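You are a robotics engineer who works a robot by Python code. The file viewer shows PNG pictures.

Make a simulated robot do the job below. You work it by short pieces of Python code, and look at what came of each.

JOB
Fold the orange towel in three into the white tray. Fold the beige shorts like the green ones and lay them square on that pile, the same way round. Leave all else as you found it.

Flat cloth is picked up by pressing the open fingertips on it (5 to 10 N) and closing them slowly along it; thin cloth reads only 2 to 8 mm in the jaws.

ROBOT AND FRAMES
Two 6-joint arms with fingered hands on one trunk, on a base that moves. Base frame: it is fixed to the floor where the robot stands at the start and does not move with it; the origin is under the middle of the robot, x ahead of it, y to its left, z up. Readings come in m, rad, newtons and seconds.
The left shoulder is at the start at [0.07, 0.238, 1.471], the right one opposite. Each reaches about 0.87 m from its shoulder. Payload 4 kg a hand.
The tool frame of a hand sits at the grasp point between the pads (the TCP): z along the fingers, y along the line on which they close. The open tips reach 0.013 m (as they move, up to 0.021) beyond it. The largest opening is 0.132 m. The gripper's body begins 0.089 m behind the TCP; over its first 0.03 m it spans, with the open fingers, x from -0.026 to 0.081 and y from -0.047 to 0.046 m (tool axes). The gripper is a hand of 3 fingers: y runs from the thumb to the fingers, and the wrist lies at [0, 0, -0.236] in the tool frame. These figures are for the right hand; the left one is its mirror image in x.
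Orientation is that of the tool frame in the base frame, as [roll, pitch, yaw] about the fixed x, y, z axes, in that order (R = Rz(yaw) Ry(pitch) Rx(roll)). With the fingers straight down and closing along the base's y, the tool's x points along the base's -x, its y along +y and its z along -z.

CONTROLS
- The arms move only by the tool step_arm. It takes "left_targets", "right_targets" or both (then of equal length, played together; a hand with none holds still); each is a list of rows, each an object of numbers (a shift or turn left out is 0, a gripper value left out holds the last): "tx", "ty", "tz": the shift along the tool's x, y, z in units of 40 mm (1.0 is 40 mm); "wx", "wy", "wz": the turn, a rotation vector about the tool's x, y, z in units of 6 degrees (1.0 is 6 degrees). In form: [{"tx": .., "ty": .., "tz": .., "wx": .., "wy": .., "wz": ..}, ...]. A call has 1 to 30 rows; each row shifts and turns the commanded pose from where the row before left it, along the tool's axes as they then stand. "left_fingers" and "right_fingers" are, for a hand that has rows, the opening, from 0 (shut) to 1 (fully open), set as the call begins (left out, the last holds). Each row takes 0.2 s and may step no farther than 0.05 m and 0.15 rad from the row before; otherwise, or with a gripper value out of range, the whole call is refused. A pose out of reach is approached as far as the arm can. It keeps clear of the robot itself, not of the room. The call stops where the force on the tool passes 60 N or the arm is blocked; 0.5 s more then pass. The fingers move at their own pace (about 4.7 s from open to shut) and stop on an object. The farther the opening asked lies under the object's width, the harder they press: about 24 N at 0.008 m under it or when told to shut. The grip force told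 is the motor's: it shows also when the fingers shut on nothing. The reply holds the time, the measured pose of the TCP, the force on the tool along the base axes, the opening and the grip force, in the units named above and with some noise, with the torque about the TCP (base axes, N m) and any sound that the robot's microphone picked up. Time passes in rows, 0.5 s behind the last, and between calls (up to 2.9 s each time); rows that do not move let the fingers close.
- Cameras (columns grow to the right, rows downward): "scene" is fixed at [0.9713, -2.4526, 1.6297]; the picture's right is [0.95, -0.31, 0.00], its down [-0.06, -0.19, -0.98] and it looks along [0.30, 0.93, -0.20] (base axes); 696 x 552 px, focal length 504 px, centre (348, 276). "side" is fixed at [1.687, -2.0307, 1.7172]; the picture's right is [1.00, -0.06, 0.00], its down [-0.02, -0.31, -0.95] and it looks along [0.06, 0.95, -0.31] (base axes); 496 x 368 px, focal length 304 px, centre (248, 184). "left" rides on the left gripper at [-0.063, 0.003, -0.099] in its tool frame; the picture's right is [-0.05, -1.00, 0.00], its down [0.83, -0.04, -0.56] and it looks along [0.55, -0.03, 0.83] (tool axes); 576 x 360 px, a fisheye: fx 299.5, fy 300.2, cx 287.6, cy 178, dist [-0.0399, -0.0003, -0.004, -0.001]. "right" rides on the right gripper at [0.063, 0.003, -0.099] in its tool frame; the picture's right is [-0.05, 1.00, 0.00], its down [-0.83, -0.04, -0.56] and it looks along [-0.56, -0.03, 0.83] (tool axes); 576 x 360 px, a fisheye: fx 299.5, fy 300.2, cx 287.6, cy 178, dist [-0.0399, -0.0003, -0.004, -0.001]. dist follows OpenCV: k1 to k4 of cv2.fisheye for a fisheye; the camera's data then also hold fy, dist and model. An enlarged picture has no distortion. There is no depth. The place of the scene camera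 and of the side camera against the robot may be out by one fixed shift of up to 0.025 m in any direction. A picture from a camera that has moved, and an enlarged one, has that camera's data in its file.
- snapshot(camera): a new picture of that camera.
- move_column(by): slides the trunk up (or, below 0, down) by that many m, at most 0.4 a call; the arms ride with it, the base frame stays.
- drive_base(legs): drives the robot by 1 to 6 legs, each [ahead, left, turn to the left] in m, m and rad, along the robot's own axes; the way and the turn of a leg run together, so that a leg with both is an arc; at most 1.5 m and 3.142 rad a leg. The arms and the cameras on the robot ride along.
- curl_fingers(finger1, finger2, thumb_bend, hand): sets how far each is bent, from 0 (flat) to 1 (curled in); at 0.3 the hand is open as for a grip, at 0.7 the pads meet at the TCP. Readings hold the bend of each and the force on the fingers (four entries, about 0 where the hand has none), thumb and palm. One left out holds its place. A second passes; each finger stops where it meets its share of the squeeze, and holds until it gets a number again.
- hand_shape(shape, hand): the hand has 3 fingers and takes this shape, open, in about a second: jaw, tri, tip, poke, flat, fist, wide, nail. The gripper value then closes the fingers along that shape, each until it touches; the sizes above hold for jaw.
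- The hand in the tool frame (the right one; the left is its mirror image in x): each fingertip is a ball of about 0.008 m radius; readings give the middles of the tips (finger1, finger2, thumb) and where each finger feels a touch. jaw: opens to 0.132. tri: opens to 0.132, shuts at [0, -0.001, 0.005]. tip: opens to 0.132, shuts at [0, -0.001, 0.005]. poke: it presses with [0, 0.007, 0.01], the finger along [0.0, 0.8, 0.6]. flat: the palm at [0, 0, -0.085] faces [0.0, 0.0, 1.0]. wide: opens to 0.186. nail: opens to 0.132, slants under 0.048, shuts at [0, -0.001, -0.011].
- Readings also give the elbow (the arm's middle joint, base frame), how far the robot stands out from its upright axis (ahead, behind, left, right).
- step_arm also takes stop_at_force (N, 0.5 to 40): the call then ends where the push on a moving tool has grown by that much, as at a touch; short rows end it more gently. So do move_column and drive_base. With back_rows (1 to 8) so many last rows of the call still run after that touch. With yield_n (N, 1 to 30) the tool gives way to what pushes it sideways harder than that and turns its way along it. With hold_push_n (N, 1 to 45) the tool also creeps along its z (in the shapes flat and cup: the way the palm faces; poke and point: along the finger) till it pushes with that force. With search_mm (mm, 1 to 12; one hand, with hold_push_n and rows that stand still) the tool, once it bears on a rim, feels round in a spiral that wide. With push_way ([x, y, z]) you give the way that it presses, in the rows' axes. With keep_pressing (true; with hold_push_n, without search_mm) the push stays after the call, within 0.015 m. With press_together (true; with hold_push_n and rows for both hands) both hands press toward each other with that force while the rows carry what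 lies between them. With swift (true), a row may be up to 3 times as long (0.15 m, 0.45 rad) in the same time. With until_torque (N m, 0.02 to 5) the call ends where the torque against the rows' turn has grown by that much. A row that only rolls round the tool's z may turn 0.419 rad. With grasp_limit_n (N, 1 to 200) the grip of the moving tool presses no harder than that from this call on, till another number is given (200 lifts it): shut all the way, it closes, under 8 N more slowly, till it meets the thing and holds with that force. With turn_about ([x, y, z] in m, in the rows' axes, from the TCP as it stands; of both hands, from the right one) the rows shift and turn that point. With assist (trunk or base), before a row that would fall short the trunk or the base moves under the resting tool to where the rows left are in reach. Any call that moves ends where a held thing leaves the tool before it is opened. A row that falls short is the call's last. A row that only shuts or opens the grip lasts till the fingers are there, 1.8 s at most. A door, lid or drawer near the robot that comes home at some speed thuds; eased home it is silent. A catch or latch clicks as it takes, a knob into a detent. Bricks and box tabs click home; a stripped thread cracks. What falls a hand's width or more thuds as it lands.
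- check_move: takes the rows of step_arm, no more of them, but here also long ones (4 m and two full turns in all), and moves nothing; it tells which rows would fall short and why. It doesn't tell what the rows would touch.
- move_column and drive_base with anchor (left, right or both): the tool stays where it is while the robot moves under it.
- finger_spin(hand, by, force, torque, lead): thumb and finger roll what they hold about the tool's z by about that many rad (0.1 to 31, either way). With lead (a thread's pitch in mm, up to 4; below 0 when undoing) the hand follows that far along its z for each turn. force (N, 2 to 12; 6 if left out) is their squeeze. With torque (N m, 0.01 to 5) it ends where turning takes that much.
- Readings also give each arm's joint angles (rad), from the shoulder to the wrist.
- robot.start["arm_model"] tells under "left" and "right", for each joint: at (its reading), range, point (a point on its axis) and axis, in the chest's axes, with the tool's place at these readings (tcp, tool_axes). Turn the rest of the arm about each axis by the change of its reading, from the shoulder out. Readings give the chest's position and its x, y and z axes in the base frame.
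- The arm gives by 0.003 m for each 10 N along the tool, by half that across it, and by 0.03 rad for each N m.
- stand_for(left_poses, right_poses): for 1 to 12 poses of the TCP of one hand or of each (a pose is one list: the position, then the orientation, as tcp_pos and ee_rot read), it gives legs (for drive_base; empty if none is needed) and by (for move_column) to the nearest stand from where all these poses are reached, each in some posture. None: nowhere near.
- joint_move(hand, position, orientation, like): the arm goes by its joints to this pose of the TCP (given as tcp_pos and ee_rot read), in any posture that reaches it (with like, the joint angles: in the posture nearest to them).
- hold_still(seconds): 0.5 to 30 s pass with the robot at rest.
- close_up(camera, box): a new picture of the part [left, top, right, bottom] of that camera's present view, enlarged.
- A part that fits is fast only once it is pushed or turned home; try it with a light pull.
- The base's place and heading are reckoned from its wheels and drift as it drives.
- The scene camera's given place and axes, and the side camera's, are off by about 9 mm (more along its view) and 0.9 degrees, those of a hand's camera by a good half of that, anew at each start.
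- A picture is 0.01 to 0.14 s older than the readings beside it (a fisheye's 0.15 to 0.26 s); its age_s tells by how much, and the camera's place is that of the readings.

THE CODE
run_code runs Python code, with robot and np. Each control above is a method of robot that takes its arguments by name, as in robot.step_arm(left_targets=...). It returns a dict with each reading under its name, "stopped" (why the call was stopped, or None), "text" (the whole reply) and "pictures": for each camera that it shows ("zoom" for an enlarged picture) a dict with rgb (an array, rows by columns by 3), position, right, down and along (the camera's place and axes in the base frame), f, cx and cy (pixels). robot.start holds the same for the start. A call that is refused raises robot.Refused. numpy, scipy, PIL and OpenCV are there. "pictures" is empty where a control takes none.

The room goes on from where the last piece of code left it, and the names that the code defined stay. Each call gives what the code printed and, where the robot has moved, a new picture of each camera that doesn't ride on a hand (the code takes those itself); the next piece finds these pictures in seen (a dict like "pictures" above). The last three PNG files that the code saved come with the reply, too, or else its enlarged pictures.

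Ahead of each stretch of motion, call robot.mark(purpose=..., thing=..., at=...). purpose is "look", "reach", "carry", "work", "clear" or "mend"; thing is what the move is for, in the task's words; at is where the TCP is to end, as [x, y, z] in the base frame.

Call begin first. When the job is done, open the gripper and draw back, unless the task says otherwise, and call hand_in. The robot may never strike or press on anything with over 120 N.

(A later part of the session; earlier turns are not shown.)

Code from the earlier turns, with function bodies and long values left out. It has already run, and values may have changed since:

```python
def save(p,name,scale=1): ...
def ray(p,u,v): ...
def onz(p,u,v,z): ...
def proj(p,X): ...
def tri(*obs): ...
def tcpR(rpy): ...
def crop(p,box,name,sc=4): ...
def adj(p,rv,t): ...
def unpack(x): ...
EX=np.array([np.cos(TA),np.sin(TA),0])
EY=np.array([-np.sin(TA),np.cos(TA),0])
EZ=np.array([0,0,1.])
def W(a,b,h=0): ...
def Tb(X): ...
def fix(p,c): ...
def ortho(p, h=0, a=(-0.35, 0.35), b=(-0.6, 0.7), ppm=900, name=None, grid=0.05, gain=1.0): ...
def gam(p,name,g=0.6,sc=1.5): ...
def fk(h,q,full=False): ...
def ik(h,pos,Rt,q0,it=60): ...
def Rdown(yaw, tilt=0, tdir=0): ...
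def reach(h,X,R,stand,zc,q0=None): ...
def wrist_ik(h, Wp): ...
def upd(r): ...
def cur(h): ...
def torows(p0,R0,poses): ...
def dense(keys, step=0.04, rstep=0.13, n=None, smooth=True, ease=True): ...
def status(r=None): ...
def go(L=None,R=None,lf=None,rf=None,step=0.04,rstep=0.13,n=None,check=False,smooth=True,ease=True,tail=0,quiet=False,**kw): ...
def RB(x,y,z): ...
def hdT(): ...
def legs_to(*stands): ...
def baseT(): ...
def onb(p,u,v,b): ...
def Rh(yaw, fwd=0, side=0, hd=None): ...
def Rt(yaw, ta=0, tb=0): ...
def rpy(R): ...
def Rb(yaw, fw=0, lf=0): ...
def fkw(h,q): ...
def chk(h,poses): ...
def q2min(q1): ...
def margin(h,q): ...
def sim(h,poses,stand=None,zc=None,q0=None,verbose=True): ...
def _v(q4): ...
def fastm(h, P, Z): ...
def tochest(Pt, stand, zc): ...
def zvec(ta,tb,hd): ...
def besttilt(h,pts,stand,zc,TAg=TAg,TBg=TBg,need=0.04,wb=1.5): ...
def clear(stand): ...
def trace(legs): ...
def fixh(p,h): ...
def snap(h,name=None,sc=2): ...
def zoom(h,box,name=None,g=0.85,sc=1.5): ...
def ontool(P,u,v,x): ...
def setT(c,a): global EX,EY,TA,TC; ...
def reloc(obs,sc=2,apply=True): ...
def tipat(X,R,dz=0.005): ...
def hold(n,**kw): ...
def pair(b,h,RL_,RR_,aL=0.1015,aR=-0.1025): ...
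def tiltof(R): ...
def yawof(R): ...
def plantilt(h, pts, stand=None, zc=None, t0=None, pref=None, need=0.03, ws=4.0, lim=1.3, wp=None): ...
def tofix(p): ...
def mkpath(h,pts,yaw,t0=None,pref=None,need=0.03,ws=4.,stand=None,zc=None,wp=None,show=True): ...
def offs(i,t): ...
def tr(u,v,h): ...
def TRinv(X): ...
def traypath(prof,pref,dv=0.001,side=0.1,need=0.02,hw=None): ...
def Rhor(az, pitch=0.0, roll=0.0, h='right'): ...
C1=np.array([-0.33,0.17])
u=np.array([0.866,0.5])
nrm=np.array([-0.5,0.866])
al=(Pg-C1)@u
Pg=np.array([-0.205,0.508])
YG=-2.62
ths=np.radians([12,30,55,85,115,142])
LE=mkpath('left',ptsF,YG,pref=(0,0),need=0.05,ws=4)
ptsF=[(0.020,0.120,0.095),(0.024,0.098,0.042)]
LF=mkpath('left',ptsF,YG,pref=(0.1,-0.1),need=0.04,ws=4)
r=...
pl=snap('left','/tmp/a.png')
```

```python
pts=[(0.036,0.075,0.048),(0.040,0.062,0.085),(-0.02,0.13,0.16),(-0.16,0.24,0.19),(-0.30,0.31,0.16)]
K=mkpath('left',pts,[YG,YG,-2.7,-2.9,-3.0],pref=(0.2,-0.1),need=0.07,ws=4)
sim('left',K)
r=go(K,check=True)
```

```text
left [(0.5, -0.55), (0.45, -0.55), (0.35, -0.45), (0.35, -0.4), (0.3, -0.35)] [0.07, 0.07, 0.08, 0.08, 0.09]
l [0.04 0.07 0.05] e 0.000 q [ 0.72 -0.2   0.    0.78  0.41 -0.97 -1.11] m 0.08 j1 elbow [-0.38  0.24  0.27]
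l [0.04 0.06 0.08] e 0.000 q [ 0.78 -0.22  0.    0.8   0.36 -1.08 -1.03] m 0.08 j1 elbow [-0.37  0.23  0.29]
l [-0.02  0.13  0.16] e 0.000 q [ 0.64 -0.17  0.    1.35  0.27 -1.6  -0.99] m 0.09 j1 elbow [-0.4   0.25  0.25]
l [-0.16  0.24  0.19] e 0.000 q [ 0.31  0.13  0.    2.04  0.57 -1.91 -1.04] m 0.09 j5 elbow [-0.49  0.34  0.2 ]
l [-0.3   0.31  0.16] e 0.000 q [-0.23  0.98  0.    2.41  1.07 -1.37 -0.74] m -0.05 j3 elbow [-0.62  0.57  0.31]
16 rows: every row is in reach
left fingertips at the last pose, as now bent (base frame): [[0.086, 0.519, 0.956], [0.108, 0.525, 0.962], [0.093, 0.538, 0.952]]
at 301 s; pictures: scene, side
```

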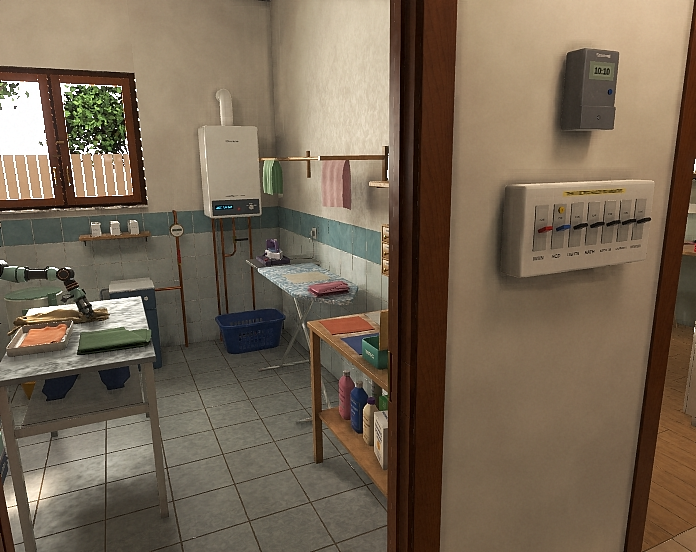

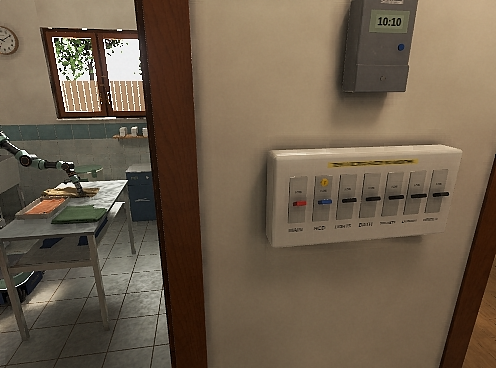

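```python
K1=[(W(0.029,0.089,0.053),Rt(YG,0.40,-0.36))]
K2=[(W(0.030,0.082,0.10),Rt(YG,0.40,-0.44))]+K[2:4]+[(W(-0.29,0.32,0.14),Rt(-3.05,0.15,-0.2))]
sim('left',K1+K2)
r=go(K1+K2,check=True)
if 'fall short' not in r['text']:
    robot.mark(purpose='clear',thing='beige shorts',at=[float(x) for x in K2[-1][0]])
    r=go(K1,lf=0.42,n=7,quiet=True,grasp_limit_n=200)
    r=go(K2,step=0.035)
zs=zoom('scene',[0,275,120,345],'/tmp/c.png',1.1,1.6)
pl=snap('left','/tmp/a.png')
ortho(pl,h=0.015,a=(-0.42,0.2),b=(-0.05,0.5),ppm=1500,name='/tmp/b.png',gain=0.95)
```

```text
l [0.03 0.09 0.05] e 0.000 q [ 0.77 -0.24  0.    0.78  0.14 -1.12 -0.96] m 0.06 j1 elbow [-0.37  0.23  0.29]
l [0.03 0.08 0.1 ] e 0.000 q [ 0.77 -0.23  0.    0.92  0.22 -1.24 -0.95] m 0.06 j1 elbow [-0.37  0.23  0.29]
l [-0.02  0.13  0.16] e 0.000 q [ 0.64 -0.17  0.    1.35  0.27 -1.6  -0.99] m 0.09 j1 elbow [-0.4   0.25  0.25]
l [-0.16  0.24  0.19] e 0.000 q [ 0.31  0.13  0.    2.04  0.57 -1.91 -1.04] m 0.09 j5 elbow [-0.49  0.34  0.2 ]
l [-0.29  0.32  0.14] e 0.000 q [-0.01  0.5   0.    2.29  0.76 -1.96 -1.02] m 0.04 j5 elbow [-0.58  0.45  0.21]
14 rows: every row is in reach
left fingertips at the last pose, as now bent (base frame): [[0.093, 0.531, 0.935], [0.116, 0.536, 0.938], [0.101, 0.55, 0.933]]
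left err [-0.8  0.2 -0. ] rot 0.005
l T [-0.2908  0.3204  0.14  ] F [-0.1  0.3  0.2] w 0.0557 g 0.0 q [-0.01  0.48  0.    2.29  0.74 -1.97 -1.03]
r T [-0.5221 -0.0991 -0.1681] F [-0.1  0.4  0.3] w 0.0557 g 0.0 q [-0.88  0.04  0.    1.61  1.39 -0.39 -1.2 ]
base [-0.2461, 0.2357, 0.152] chest z 1.2914 stopped None t 307.0
at 307 s; pictures: scene, side, c.png, a.png, b.png
```

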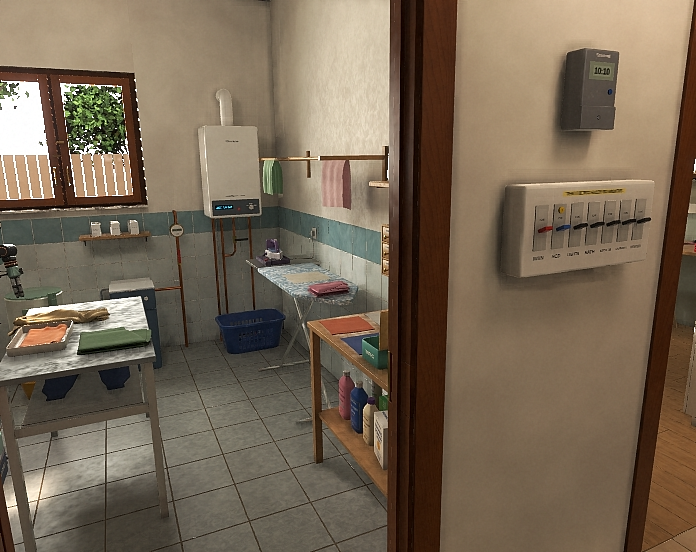

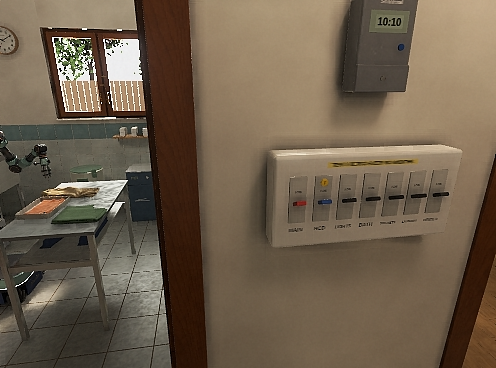

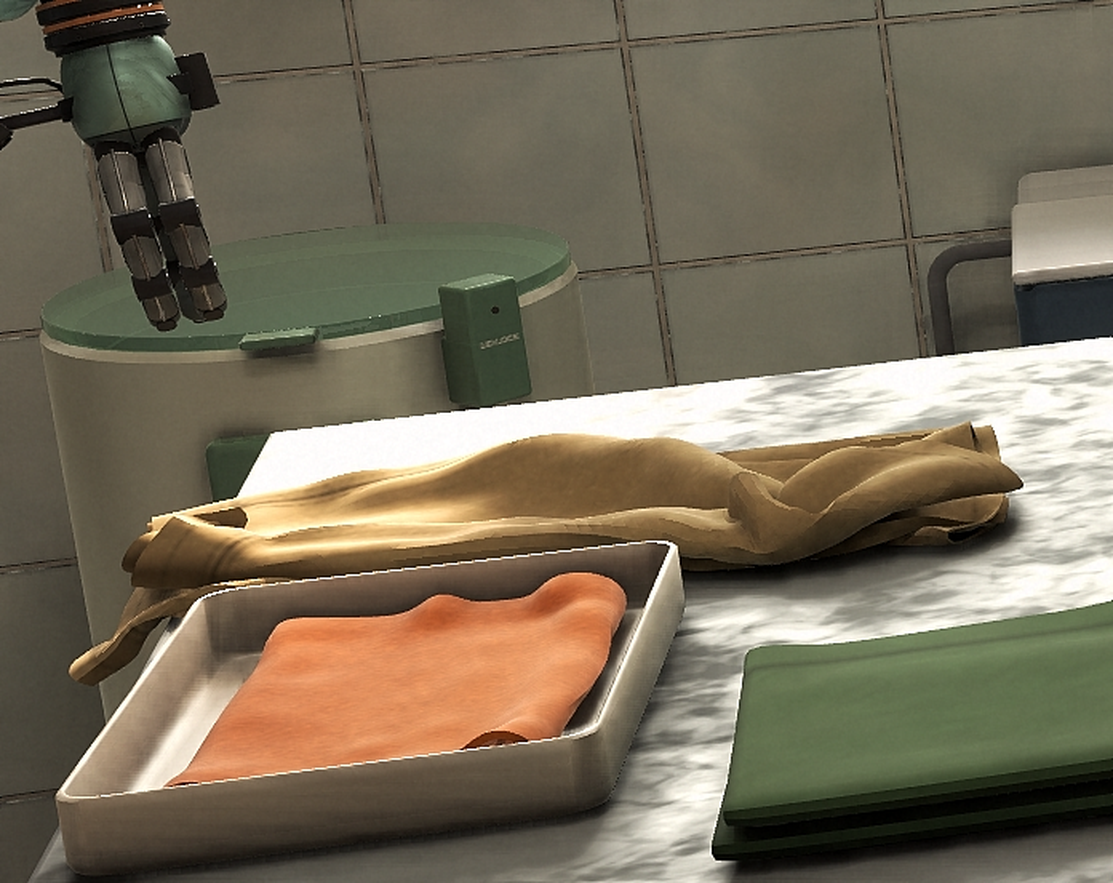

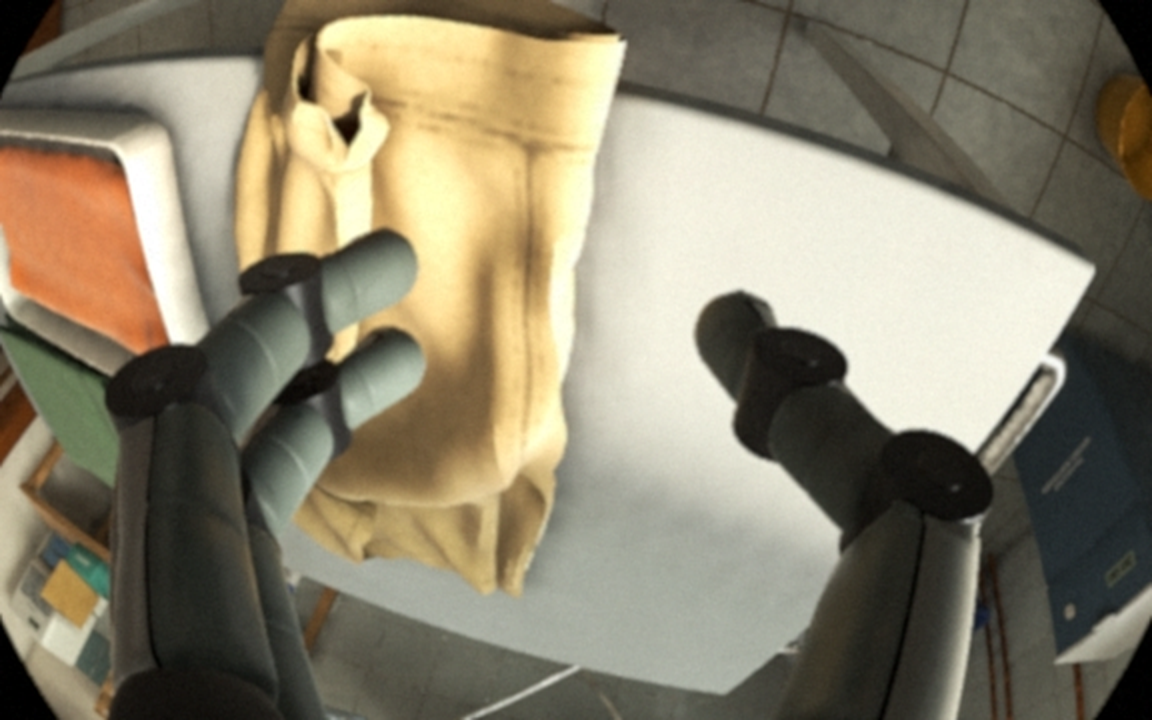

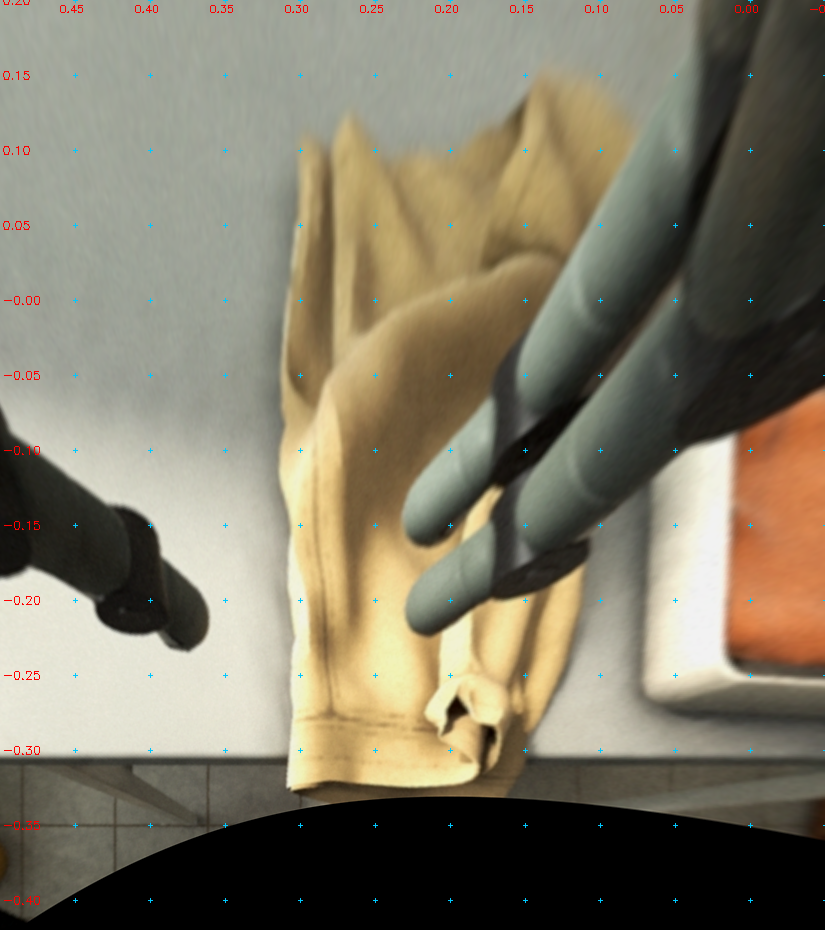

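```python
zl=zoom('left',[115,0,235,120],'/tmp/a.png',1.8,1.7)
zs=zoom('scene',[2,308,42,343],'/tmp/b.png',1.1,1.6)
zd=zoom('side',[30,180,62,206],'/tmp/c.png',1.1,2.2)
```

```text
at 307 s; pictures: a.png, b.png, c.png
```

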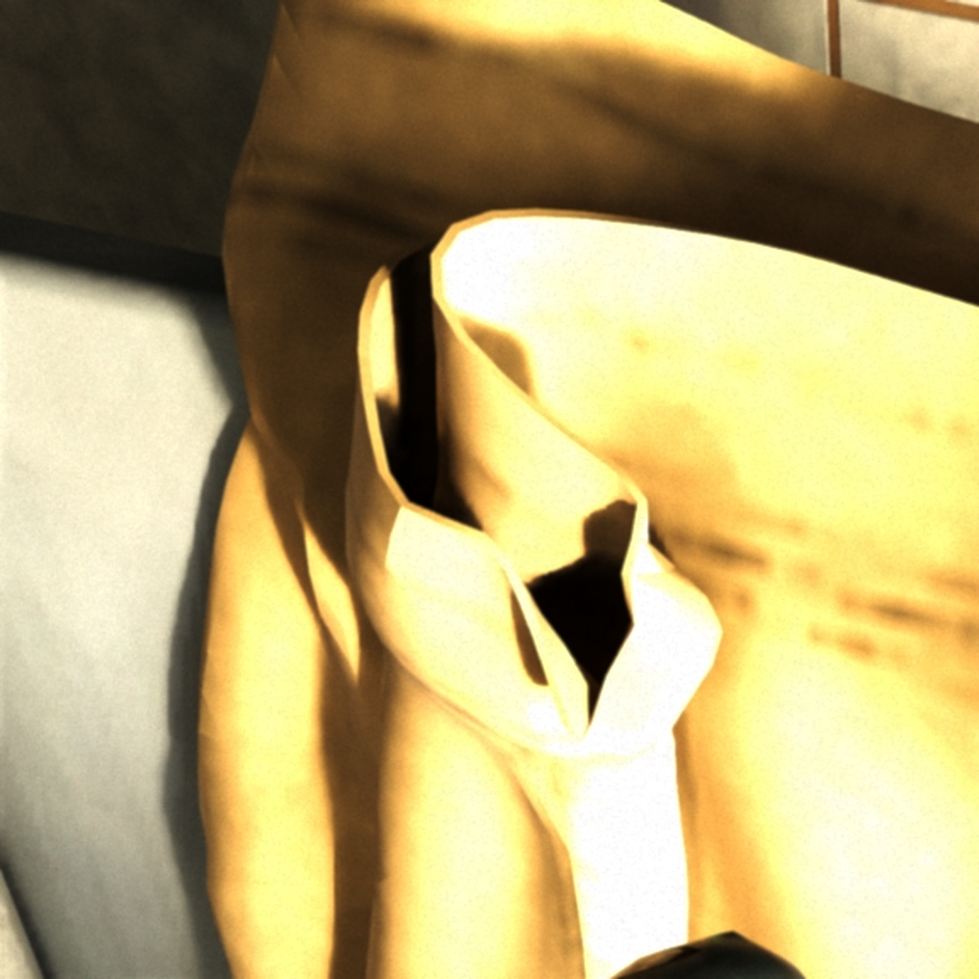

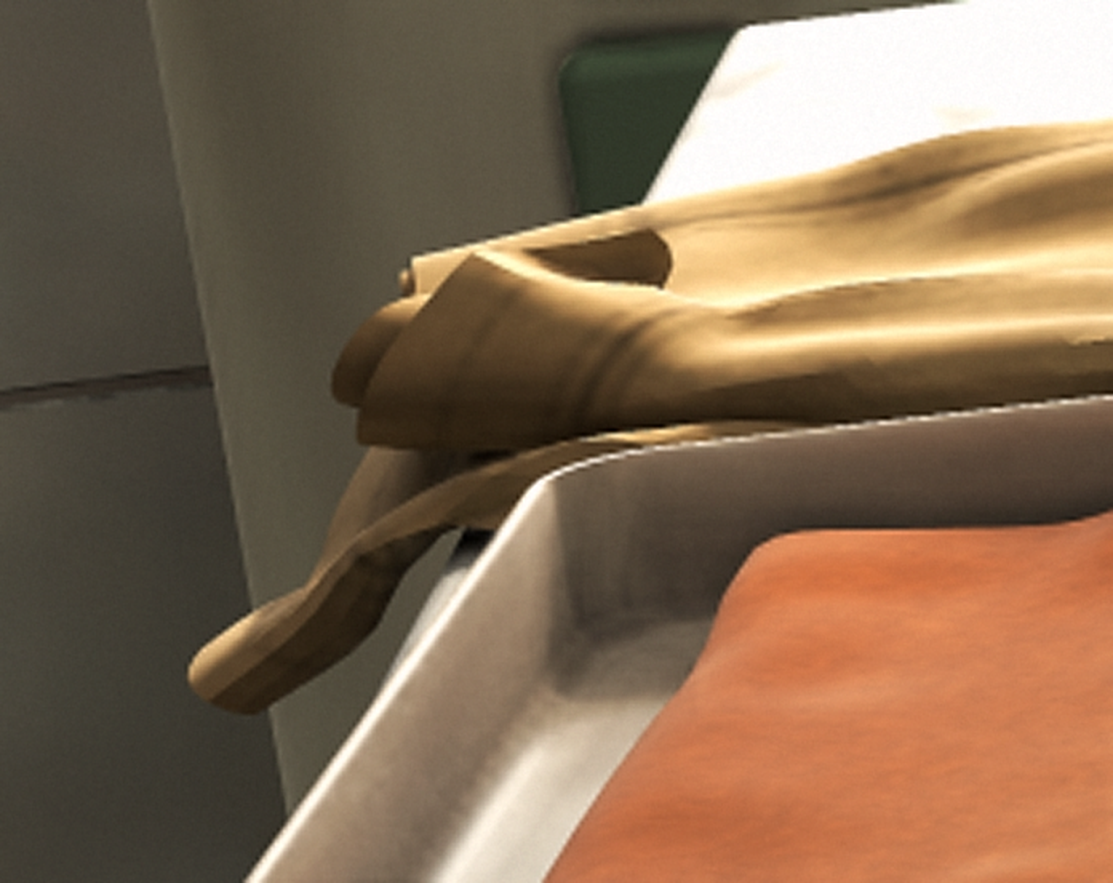

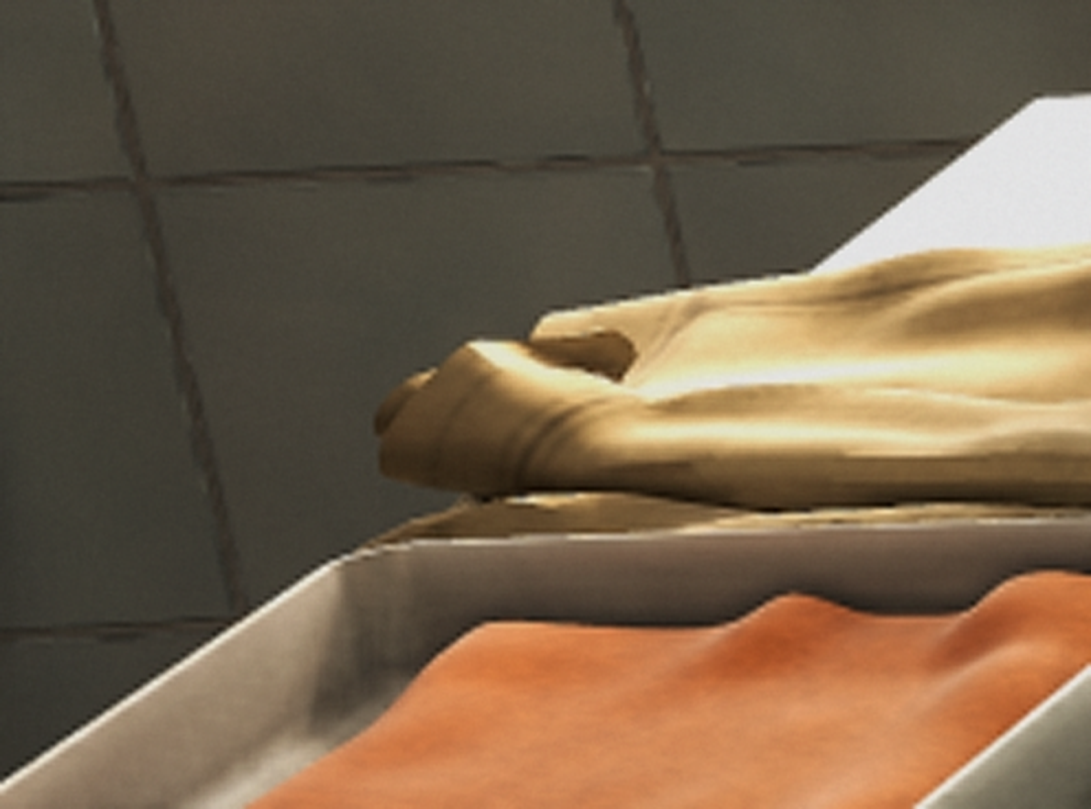

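```python
a_,b_=tofix(zs),tofix(zd)
for nm,u0,u1,u2 in [('outer kink',(403,505),(476,252),(470,342)),('corner',(590,735),(665,245),(632,350)),('inner near',(445,240),(333,380),(376,420)),('outer near',(378,275),(358,440),(382,470)),('inner kink',(640,500),(520,255),(530,340))]:
    X,res=tri((zl,u0[0]/1.7,u0[1]/1.7),(a_,u1[0]/1.6,u1[1]/1.6),(b_,u2[0]/2.2,u2[1]/2.2)); print(nm,Tb(X).round(3),res)
X,res=tri((pl,622/2,38/2),(a_,413/1.6,260/1.6),(b_,537/2.2,320/2.2)); print('fold top',Tb(X).round(3),res)
print('C2',onb(a_,190/1.6,675/1.6,0.15).round(3),onb(a_,250/1.6,712/1.6,0.15).round(3))
```

```text
outer kink [-0.295  0.193  0.046] [0.0006, 0.0005, 0.0001]
corner [-0.265  0.209  0.037] [0.0005, 0.0014, 0.0017]
inner near [-0.321  0.191  0.025] [0.0018, 0.0023, 0.0012]
outer near [-0.315  0.175  0.016] [0.0027, 0.0033, 0.0012]
inner kink [-0.295  0.22   0.036] [0.0031, 0.002, 0.0011]
fold top [-0.328  0.306  0.015] [0.0024, 0.0016, 0.0039]
C2 [-0.347  0.15  -0.023] [-0.339  0.15  -0.032]
at 307 s; pictures: none, as the robot has not moved
```

```python
ptsR=[(-0.285,0.207,0.10),(-0.283,0.207,0.033),(-0.295,0.225,0.09),(-0.325,0.265,0.155),(-0.333,0.225,0.125),(-0.333,0.185,0.07),(-0.333,0.172,0.022)]
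prefR=[(0,0.1),(0,0.1),(0.2,0.2),(0.5,0.3),(0.6,0.3),(0.6,0.2),(0.6,0.2)]
for sa in (-0.72,-0.78):
  for sb in (0.27,0.30,0.33):
    for zc in (1.29,1.38):
        t,m=plantilt('right',ptsR,stand=(sa,sb,0),zc=zc,pref=prefR,need=0.04,ws=2,wp=[1,6,1,1,1,1,3])
        print(sa,sb,zc,[tuple(float(x) for x in y) for y in t],min(m))
def Rin(conv,pitch,h):
    # in-line grip at the near edge: fingers on top, hand pointing forward, turned inward by conv, tips down by pitch
    az=conv if h=='right' else -conv
    z=np.cos(pitch)*(np.cos(az)*EX+np.sin(az)*EY)-np.sin(pitch)*EZ
    y=EZ-z*(EZ@z); y/=np.linalg.norm(y); return np.stack([np.cross(y,z),y,z],1)
for sb in (0.24,0.27,0.30):
  for h,b in (('right',0.172),('left',0.312)):
    for conv in np.arange(0,1.2,0.1):
        R=Rin(conv,0.25,h); Z=np.array([R[:,2]@EX,R[:,2]@EY,R[2,2]])
        m=min(fastm(h,tochest(np.array([a,b,-0.005]),(-0.78,sb,0),1.29),Z[None])[0][0] for a in (-0.325,-0.39))
        if m>0.04: print(sb,h,'conv',round(conv,1),round(m,2)); break
```

```text
-0.72 0.27 1.29 [(0.0, 0.7), (0.0, 0.65), (0.15, 0.8), (0.25, 1.15), (0.4, 0.9), (0.5, 0.65), (0.55, 0.6)] 0.04
-0.72 0.27 1.38 [(-0.05, 0.65), (-0.05, 0.6), (0.05, 0.75), (0.1, 1.05), (0.35, 0.85), (0.45, 0.6), (0.55, 0.55)] 0.04
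-0.72 0.3 1.29 [(0.1, 0.55), (-0.05, 0.5), (0.15, 0.65), (0.35, 0.95), (0.45, 0.75), (0.5, 0.5), (0.55, 0.45)] 0.04
-0.72 0.3 1.38 [(-0.05, 0.5), (-0.1, 0.45), (0.1, 0.6), (0.3, 0.9), (0.45, 0.7), (0.5, 0.5), (0.55, 0.4)] 0.04
-0.72 0.33 1.29 [(0.15, 0.45), (0.05, 0.4), (0.15, 0.5), (0.25, 0.75), (0.35, 0.55), (0.5, 0.4), (0.55, 0.3)] 0.05
-0.72 0.33 1.38 [(0.05, 0.4), (0.05, 0.35), (0.2, 0.5), (0.4, 0.75), (0.5, 0.55), (0.55, 0.35), (0.6, 0.25)] 0.05
-0.78 0.27 1.29 [(-0.05, 0.65), (-0.05, 0.6), (0.1, 0.75), (0.25, 1.1), (0.4, 0.85), (0.5, 0.65), (0.55, 0.55)] 0.04
-0.78 0.27 1.38 [(-0.35, 0.4), (-0.3, 0.35), (-0.05, 0.7), (0.1, 1.0), (0.35, 0.8), (0.5, 0.6), (0.55, 0.5)] 0.04
-0.78 0.3 1.29 [(0.05, 0.5), (0.05, 0.5), (0.2, 0.65), (0.3, 0.9), (0.45, 0.7), (0.5, 0.5), (0.5, 0.4)] 0.04
-0.78 0.3 1.38 [(-0.1, 0.45), (0.0, 0.45), (0.15, 0.6), (0.25, 0.85), (0.4, 0.65), (0.5, 0.45), (0.55, 0.4)] 0.04
-0.78 0.33 1.29 [(0.1, 0.4), (0.05, 0.35), (0.2, 0.5), (0.4, 0.75), (0.5, 0.55), (0.55, 0.4), (0.6, 0.3)] 0.05
-0.78 0.33 1.38 [(0.0, 0.35), (0.0, 0.3), (0.2, 0.45), (0.35, 0.7), (0.4, 0.5), (0.5, 0.35), (0.55, 0.25)] 0.04
0.24 right conv 0.7 0.08
0.24 left conv 0.7 0.09
0.27 right conv 0.5 0.05
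0.27 left conv 0.8 0.05
0.3 right conv 0.4 0.08
0.3 left conv 1.0 0.05
at 307 s; pictures: none, as the robot has not moved
```

```python
ptsL=[(-0.285,0.21,0.10),(-0.282,0.207,0.035),(-0.295,0.225,0.09),(-0.325,0.285,0.16),(-0.333,0.225,0.125),(-0.333,0.185,0.07),(-0.333,0.172,0.022)]
prefL=[(0,-0.1),(0,-0.1),(0.2,-0.1),(0.5,0),(0.6,0),(0.6,-0.1),(0.6,-0.1)]
for zc in (1.29,1.36,1.42,1.48):
    t,m=plantilt('left',ptsL,zc=zc,pref=prefL,need=0.04,ws=2,wp=[1,6,1,1,1,1,3])
    print(zc,[tuple(float(x) for x in y) for y in t],min(m))
for zc in (1.29,1.36,1.42):
  for sa in (-0.70,-0.78):
    for pitch in (0.2,0.45):
      for conv in np.arange(0,1.2,0.05):
        R=Rin(conv,pitch,'right'); Z=np.array([R[:,2]@EX,R[:,2]@EY,R[2,2]])
        m=min(fastm('right',tochest(np.array([a,0.172,-0.005]),(sa,0.245,0),zc),Z[None])[0][0] for a in (-0.325,-0.39))
        if m>0.03: print(zc,sa,pitch,'conv',round(conv,2)); break
      else: print(zc,sa,pitch,'none')
ptsE=[(0.17,-0.20,0.53),(0.17,-0.30,0.40),(0.17,-0.40,0.30),(0.17,-0.28,0.26),(0.17,-0.19,0.17),(0.17,-0.155,0.07)]
for sb in (-0.81,-0.88):
  for zc in (1.25,1.33,1.41,1.49):
    t,m=plantilt('right',ptsE,stand=(0.095,sb,np.pi/2),zc=zc,pref=(-0.3,0),need=0.04,ws=1)
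    print(sb,zc,'(inward,fwd)',[(float(-y[0]),float(y[1])) for y in t],min(m))
```

```text
1.29 [(0.2, -0.35), (0.1, -0.35), (0.2, -0.3), (0.2, -0.35), (0.25, -0.45), (0.45, -0.5), (0.55, -0.55)] 0.05
1.36 [(0.0, -0.3), (0.05, -0.3), (0.15, -0.25), (0.35, -0.2), (0.5, -0.3), (0.55, -0.5), (0.55, -0.5)] 0.04
1.42 [(0.05, -0.3), (0.05, -0.3), (0.2, -0.25), (0.4, -0.2), (0.5, -0.3), (0.55, -0.45), (0.6, -0.5)] 0.06
1.48 [(0.0, -0.25), (0.05, -0.25), (0.2, -0.25), (0.4, -0.2), (0.5, -0.25), (0.55, -0.4), (0.6, -0.45)] 0.04
1.29 -0.7 0.2 conv 0.6
1.29 -0.7 0.45 conv 0.75
1.29 -0.78 0.2 conv 0.6
1.29 -0.78 0.45 conv 0.7
1.36 -0.7 0.2 conv 0.55
1.36 -0.7 0.45 conv 0.65
1.36 -0.78 0.2 conv 0.55
1.36 -0.78 0.45 conv 0.65
1.42 -0.7 0.2 conv 0.5
1.42 -0.7 0.45 conv 0.6
1.42 -0.78 0.2 conv 0.5
1.42 -0.78 0.45 conv 0.6
-0.81 1.25 (inward,fwd) [(1.0, 0.25), (1.0, 0.2), (0.9, 0.25), (0.85, 0.2), (0.5, 0.1), (0.4, 0.05)] 0.05
-0.81 1.33 (inward,fwd) [(0.95, 0.25), (0.9, 0.25), (0.8, 0.3), (0.65, 0.25), (0.45, 0.1), (0.35, 0.1)] 0.05
-0.81 1.41 (inward,fwd) [(0.85, 0.25), (0.8, 0.25), (0.7, 0.25), (0.6, 0.15), (0.4, 0.15), (0.35, 0.3)] 0.04
-0.81 1.49 (inward,fwd) [(0.65, 0.35), (0.65, 0.25), (0.65, 0.1), (0.55, 0.05), (0.35, 0.25), (0.25, 0.75)] 0.0
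-0.88 1.25 (inward,fwd) [(0.65, 0.25), (0.9, 0.3), (0.85, 0.35), (0.65, 0.3), (0.45, 0.2), (0.35, 0.3)] 0.04
-0.88 1.33 (inward,fwd) [(0.7, 0.25), (0.75, 0.4), (0.7, 0.4), (0.5, 0.2), (0.4, 0.2), (0.35, 0.45)] 0.04
-0.88 1.41 (inward,fwd) [(0.65, 0.15), (0.7, 0.25), (0.65, 0.25), (0.45, 0.2), (0.3, 0.35), (0.2, 0.85)] 0.01
-0.88 1.49 (inward,fwd) [(0.4, 0.05), (0.55, 0.15), (0.6, 0.05), (0.4, 0.15), (0.3, 0.45), (0.2, 0.8)] -0.19
at 307 s; pictures: none, as the robot has not moved
```

```python
YC=-2.95; Rc_=Rt(YC,0.10,-0.34); Gc=np.array([-0.283,0.207,0.039])
Zc=np.array([Rc_[:,2]@EX,Rc_[:,2]@EY,Rc_[2,2]])
pre=Gc-0.04*Zc
K=[(W(*pre),Rc_)]
rest=[(W(*Gc),Rc_),(W(-0.295,0.225,0.09),Rt(-3.3,0.2,-0.3)),(W(-0.325,0.275,0.155),Rt(-3.7,0.2,-0.38)),(W(-0.333,0.225,0.125),Rt(-4.0,0.3,-0.45)),(W(-0.333,0.185,0.07),Rt(-4.2,0.45,-0.52)),(W(-0.333,0.172,0.024),Rt(-4.25,0.55,-0.55))]
sim('left',K+rest); print(robot.start['arm_model']['left'].keys() if isinstance(robot.start['arm_model']['left'],dict) else None)
r=go(K+rest,check=True)
if 'fall short' not in r['text']:
    robot.mark(purpose='mend',thing='beige shorts',at=[float(x) for x in W(*Gc)])
    r=go(K,lf=0.36,step=0.025)
    pl2=snap('left','/tmp/a.png'); zs=zoom('scene',[2,295,52,343],'/tmp/b.png',1.1,1.6)
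```

```text
l [-0.29  0.22  0.08] e 0.000 q [-0.06 -0.02  0.    2.15  0.35 -1.97 -1.23] m 0.04 j5 elbow [-0.6   0.3   0.17]
l [-0.28  0.21  0.04] e 0.000 q [-0.09 -0.08  0.    2.05  0.27 -1.85 -1.3 ] m 0.07 j1 elbow [-0.61  0.27  0.17]
l [-0.3   0.23  0.09] e 0.000 q [-0.14 -0.06  0.    2.27  0.26 -1.92 -1.63] m 0.08 j5 elbow [-0.62  0.28  0.17]
l [-0.32  0.28  0.16] e 0.000 q [-0.17  0.65  0.    2.44  0.97 -1.71 -1.5 ] m -0.08 j3 elbow [-0.62  0.5   0.23]
l [-0.33  0.22  0.12] e 0.000 q [-0.31  0.27  0.    2.47  0.66 -1.7  -2.06] m -0.11 j3 elbow [-0.68  0.39  0.19]
l [-0.33  0.18  0.07] e 0.000 q [-0.52 -0.03  0.    2.36  0.5  -1.39 -2.63] m 0.00 j3 elbow [-0.74  0.29  0.2 ]
l [-0.33  0.17  0.02] e 0.000 q [-0.6  -0.08  0.    2.22  0.55 -1.12 -2.87] m 0.07 j1 elbow [-0.77  0.27  0.21]
dict_keys(['at', 'range', 'point', 'axis', 'slides', 'tcp', 'tool_axes'])
17 rows: left hand would fall short: row 2 (row 2: joint 5 at its end (1 is at the shoulder); short by 0.044 m and 0.052 rad; another posture of the arm reaches the last pose; with assist the robot looks for a place from which the rows are in reach)
left fingertips at the last pose, as now bent (base frame): [[0.052, 0.376, 0.804], [0.061, 0.36, 0.82], [0.111, 0.414, 0.829]]
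at 307 s; pictures: scene, side
```

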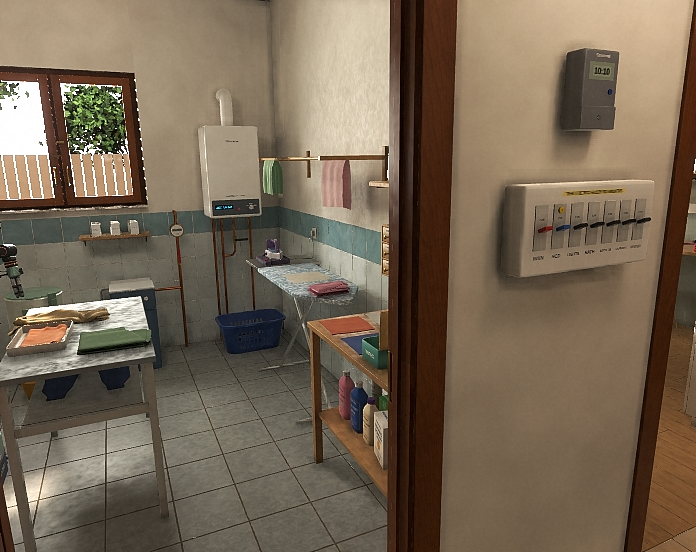

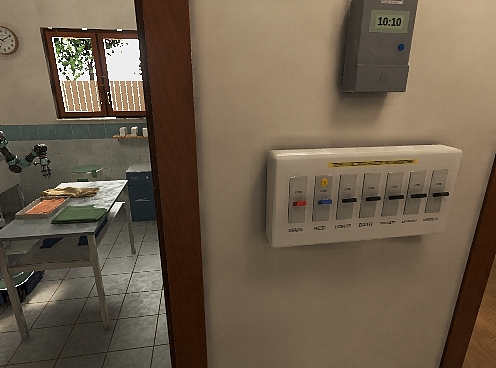

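```python
Rc_=Rt(YC,0.10,-0.30); Zc=np.array([Rc_[:,2]@EX,Rc_[:,2]@EY,Rc_[2,2]]); pre=Gc-0.04*Zc
K=[(W(*pre),Rc_)]
rest=[(W(*Gc),Rc_),(W(-0.295,0.225,0.09),Rt(-3.3,0.2,-0.27)),(W(-0.325,0.275,0.155),Rt(-3.7,0.35,-0.25)),(W(-0.333,0.225,0.125),Rt(-4.0,0.45,-0.35)),(W(-0.333,0.185,0.07),Rt(-4.15,0.55,-0.47)),(W(-0.333,0.172,0.024),Rt(-4.2,0.58,-0.5))]
o=sim('left',[cur('left')]+K+rest,zc=1.415); print(robot.start['arm_model']['left']['range'])
if min(x[2] for x in o)>0.02 and max(x[1] for x in o)<0.005:
    robot.mark(purpose='mend',thing='beige shorts',at=[float(x) for x in W(*Gc)])
    r=upd(robot.move_column(by=0.124,anchor='left')); status()
    r=go(K+rest,check=True)
    if 'fall short' not in r['text']:
        r=go(K,lf=0.36,step=0.025)
        pl2=snap('left','/tmp/a.png'); zs=zoom('scene',[2,295,52,343],'/tmp/b.png',1.1,1.6)
```

```text
l [-0.29  0.32  0.14] e 0.000 q [-0.18  0.33  0.    2.05  0.51 -1.67 -1.29] m 0.31 j3 elbow [-0.64  0.4   0.31]
l [-0.29  0.22  0.08] e 0.000 q [-0.15 -0.05  0.    1.84  0.25 -1.6  -1.37] m 0.10 j1 elbow [-0.63  0.28  0.29]
l [-0.28  0.21  0.04] e 0.000 q [-0.13 -0.08  0.    1.7   0.22 -1.48 -1.41] m 0.07 j1 elbow [-0.62  0.27  0.29]
l [-0.3   0.23  0.09] e 0.000 q [-0.24 -0.07  0.    1.96  0.21 -1.53 -1.74] m 0.08 j1 elbow [-0.66  0.28  0.3 ]
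l [-0.32  0.28  0.16] e 0.000 q [-0.43  0.22  0.    2.28  0.4  -1.45 -1.97] m 0.08 j3 elbow [-0.72  0.37  0.32]
l [-0.33  0.22  0.12] e 0.000 q [-0.54  0.01  0.    2.21  0.37 -1.22 -2.47] m 0.15 j3 elbow [-0.75  0.3   0.32]
l [-0.33  0.18  0.07] e 0.000 q [-0.57 -0.07  0.    1.98  0.54 -0.92 -2.86] m 0.08 j1 elbow [-0.76  0.28  0.33]
l [-0.33  0.17  0.02] e 0.018 q [-0.53 -0.08  0.    1.78  0.65 -0.77 -3.  ] m 0.00 j6 elbow [-0.75  0.27  0.32]
[[-1.15192, 2.96706], [-0.40143, 2.56563], [0.0, 0.0], [0.03491, 2.51327], [-2.86234, 2.86234], [-2.00713, 2.00713], [-3.00197, 3.00197]]
at 307 s; pictures: none, as the robot has not moved
```

```python
rest=[(W(*Gc),Rc_),(W(-0.295,0.225,0.09),Rt(-3.3,0.2,-0.27)),(W(-0.325,0.275,0.155),Rt(-3.7,0.35,-0.25)),(W(-0.333,0.225,0.125),Rt(-3.95,0.45,-0.35)),(W(-0.333,0.185,0.07),Rt(-4.08,0.52,-0.46)),(W(-0.333,0.172,0.024),Rt(-4.1,0.52,-0.49))]
o=sim('left',[cur('left')]+K+rest,zc=1.415,verbose=False); print([round(x[2],2) for x in o])
if min(x[2] for x in o)>0.02 and max(x[1] for x in o)<0.005:
    robot.mark(purpose='mend',thing='beige shorts',at=[float(x) for x in W(*Gc)])
    r=upd(robot.move_column(by=0.124,anchor='left')); status()
    r=go(K+rest,check=True)
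    if 'fall short' not in r['text']:
        r=go(K,lf=0.36,step=0.025)
        pl2=snap('left','/tmp/a.png'); zs=zoom('scene',[2,295,52,343],'/tmp/b.png',1.1,1.6)
```

```text
[np.float64(0.31), np.float64(0.1), np.float64(0.07), np.float64(0.08), np.float64(0.08), np.float64(0.15), np.float64(0.07), np.float64(0.06)]
l T [-0.2906  0.3189  0.1394] F [-0.2  0.   0.1] w 0.0557 g 0.0 q [-0.18  0.3   0.    2.05  0.49 -1.67 -1.3 ]
r T [-0.5213 -0.0986 -0.045 ] F [0.  0.4 0.3] w 0.0557 g 0.0 q [-0.88  0.04  0.    1.61  1.38 -0.39 -1.2 ]
base [-0.2461, 0.2357, 0.152] chest z 1.4152 stopped None t 309.5
17 rows: every row is in reach
left fingertips at the last pose, as now bent (base frame): [[0.053, 0.373, 0.808], [0.065, 0.359, 0.823], [0.108, 0.419, 0.826]]
left err [0.  0.3 0.4] rot 0.006
l T [-0.2869  0.2191  0.0774] F [-0.3  0.2 -0.1] w 0.0464 g 0.0 q [-0.14 -0.06  0.    1.83  0.23 -1.59 -1.38]
r T [-0.5225 -0.0992 -0.0445] F [0.1 0.5 0.3] w 0.0557 g 0.1 q [-0.88  0.04  0.    1.61  1.39 -0.39 -1.2 ]
base [-0.2461, 0.2357, 0.152] chest z 1.4152 stopped None t 311.2
at 311 s; pictures: scene, side, a.png, b.png
```

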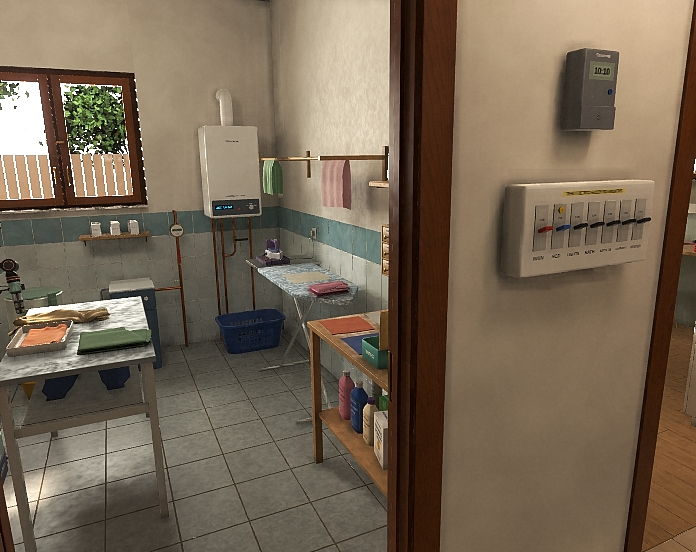

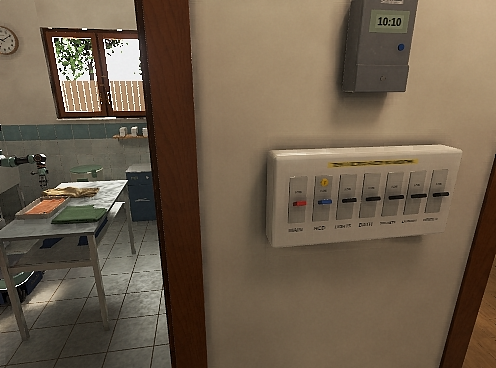

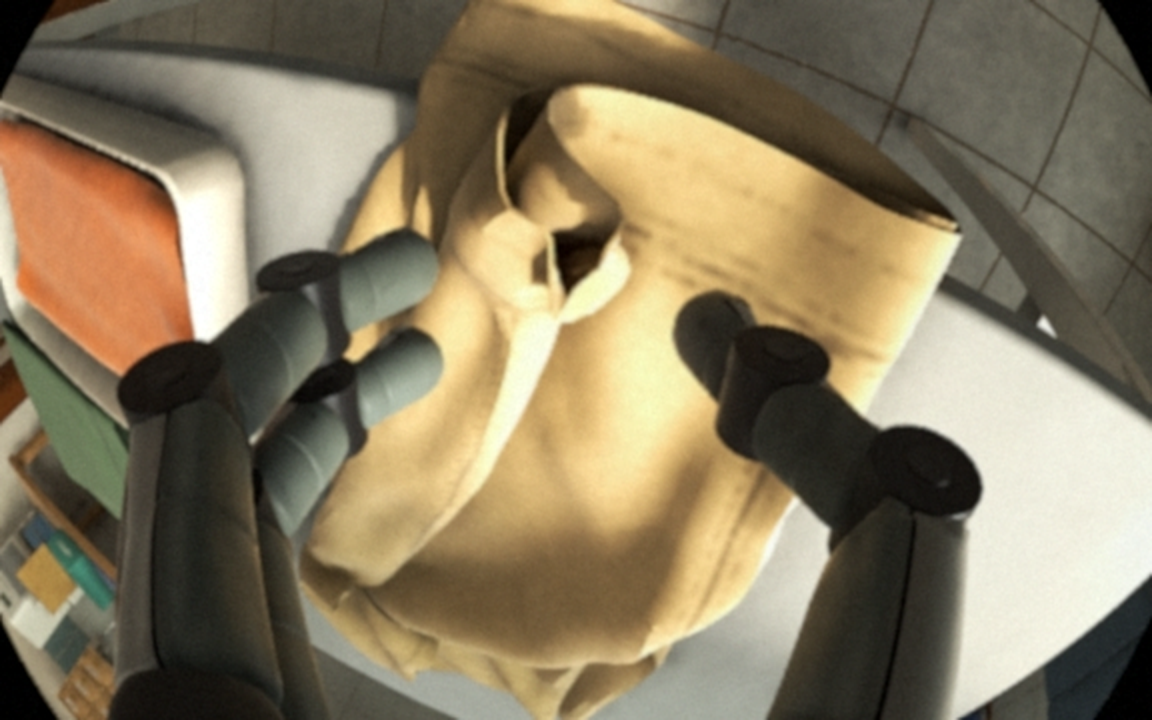

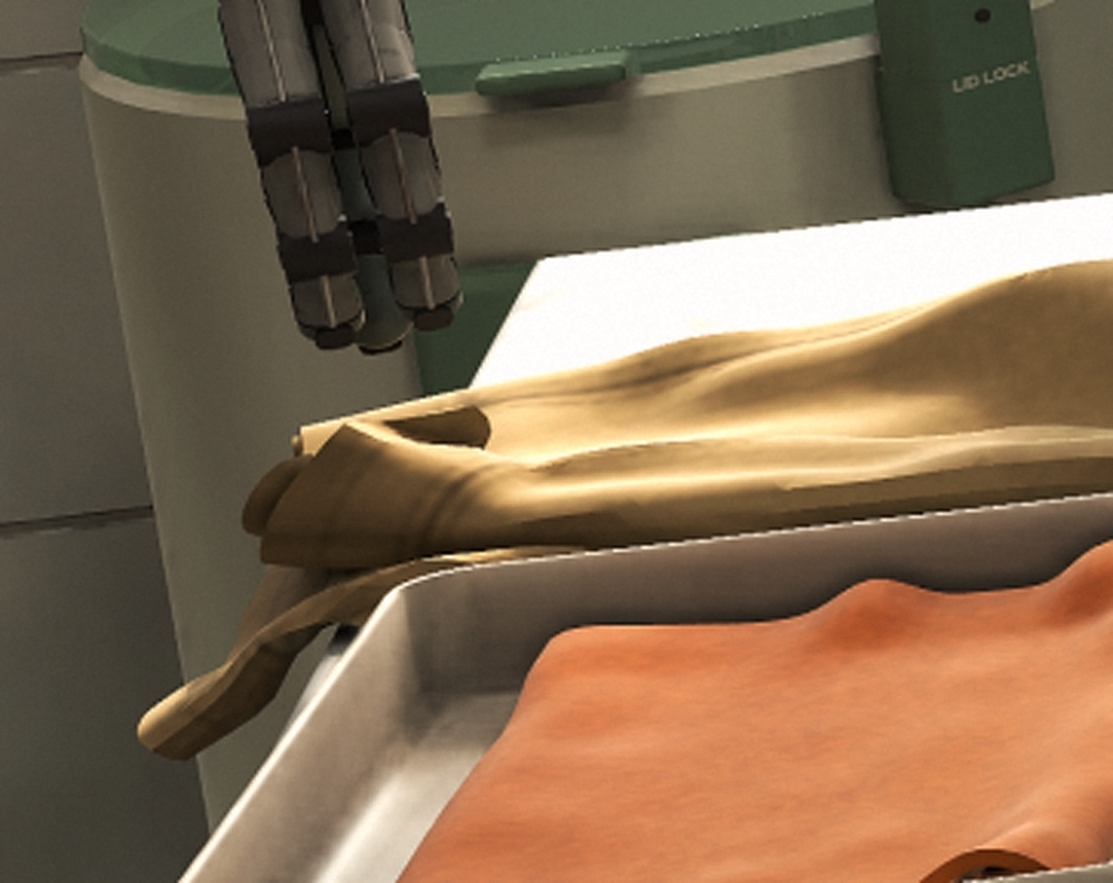

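```python
zl2=zoom('left',[215,35,355,175],'/tmp/a.png',1.6,1.7)
for nm,u0,u1 in [('outer kink',(340,110),(518,210)),('corner',(349,147),(562,310)),('inner kink',(365,95),(622,222)),('edge mid',(470,25),(760,150)),('fold',(622,38),(960,232)),('seam x',(527,143),(870,352))]:
    X,res=tri((pl,u0[0]/2,u0[1]/2),(pl2,u1[0]/2,u1[1]/2)); print(nm,Tb(X).round(3),res)
```

```text
outer kink [-0.272  0.181 -0.002] [0.0015, 0.0015]
corner [-0.274  0.213  0.043] [0.0029, 0.0029]
inner kink [-0.296  0.219  0.037] [0.0, 0.0]
edge mid [-0.318  0.246  0.002] [0.0012, 0.0012]
fold [-0.324  0.307  0.011] [0.0011, 0.0011]
seam x [-0.292  0.286  0.045] [0.0016, 0.0016]
at 311 s; pictures: a.png
```

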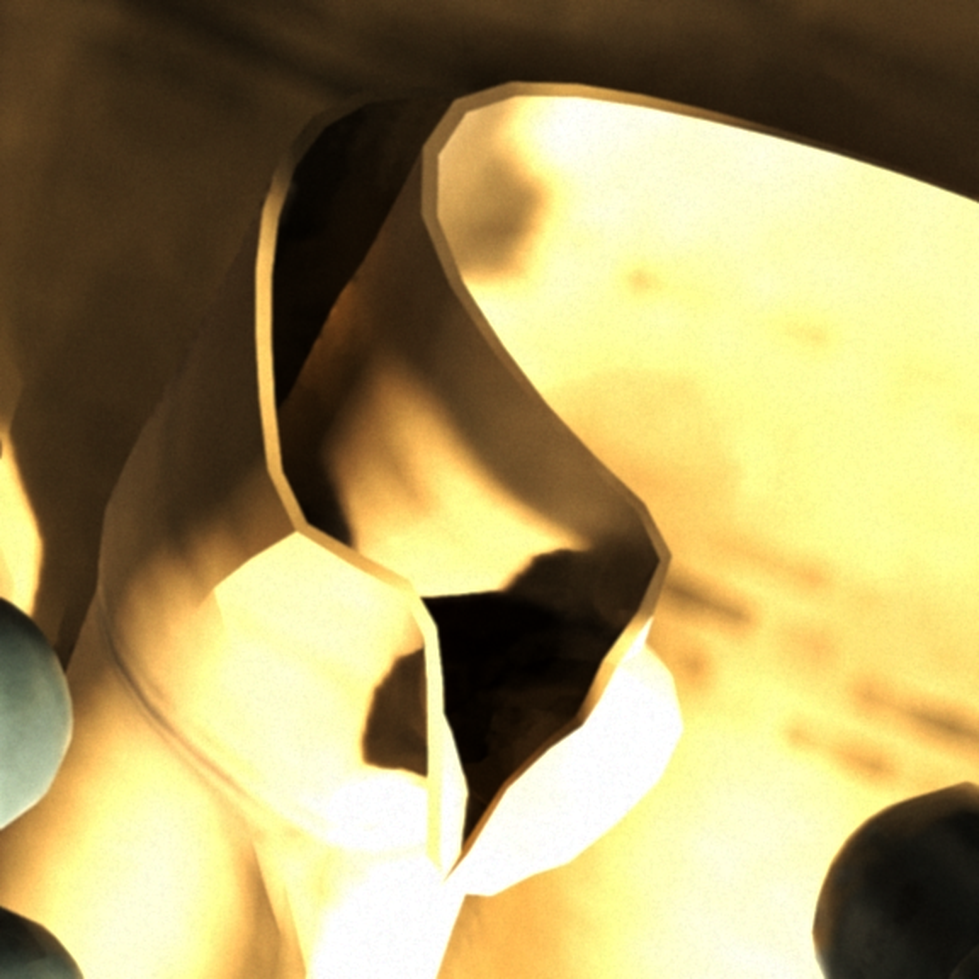

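```python
Gc=np.array([-0.284,0.208,0.035])
r=go([(W(*Gc),Rc_)],step=0.012,quiet=True)
pl=snap('left','/tmp/c.png')
r=hold(8,hands=('left',),left_fingers=0.0); status()
pl2=snap('left','/tmp/a.png'); zs=zoom('scene',[2,295,52,343],'/tmp/b.png',1.1,1.6)
```

```text
l T [-0.2846  0.2074  0.0352] F [0.1 0.1 0.7] w 0.0 g 24.2 q [-0.13 -0.09  0.    1.68  0.22 -1.46 -1.41]
r T [-0.5221 -0.0993 -0.044 ] F [0.  0.4 0.3] w 0.0557 g 0.0 q [-0.88  0.04  0.    1.61  1.38 -0.39 -1.19]
base [-0.2461, 0.2357, 0.152] chest z 1.4152 stopped None t 316.2
at 316 s; pictures: scene, side, c.png, a.png, b.png
```

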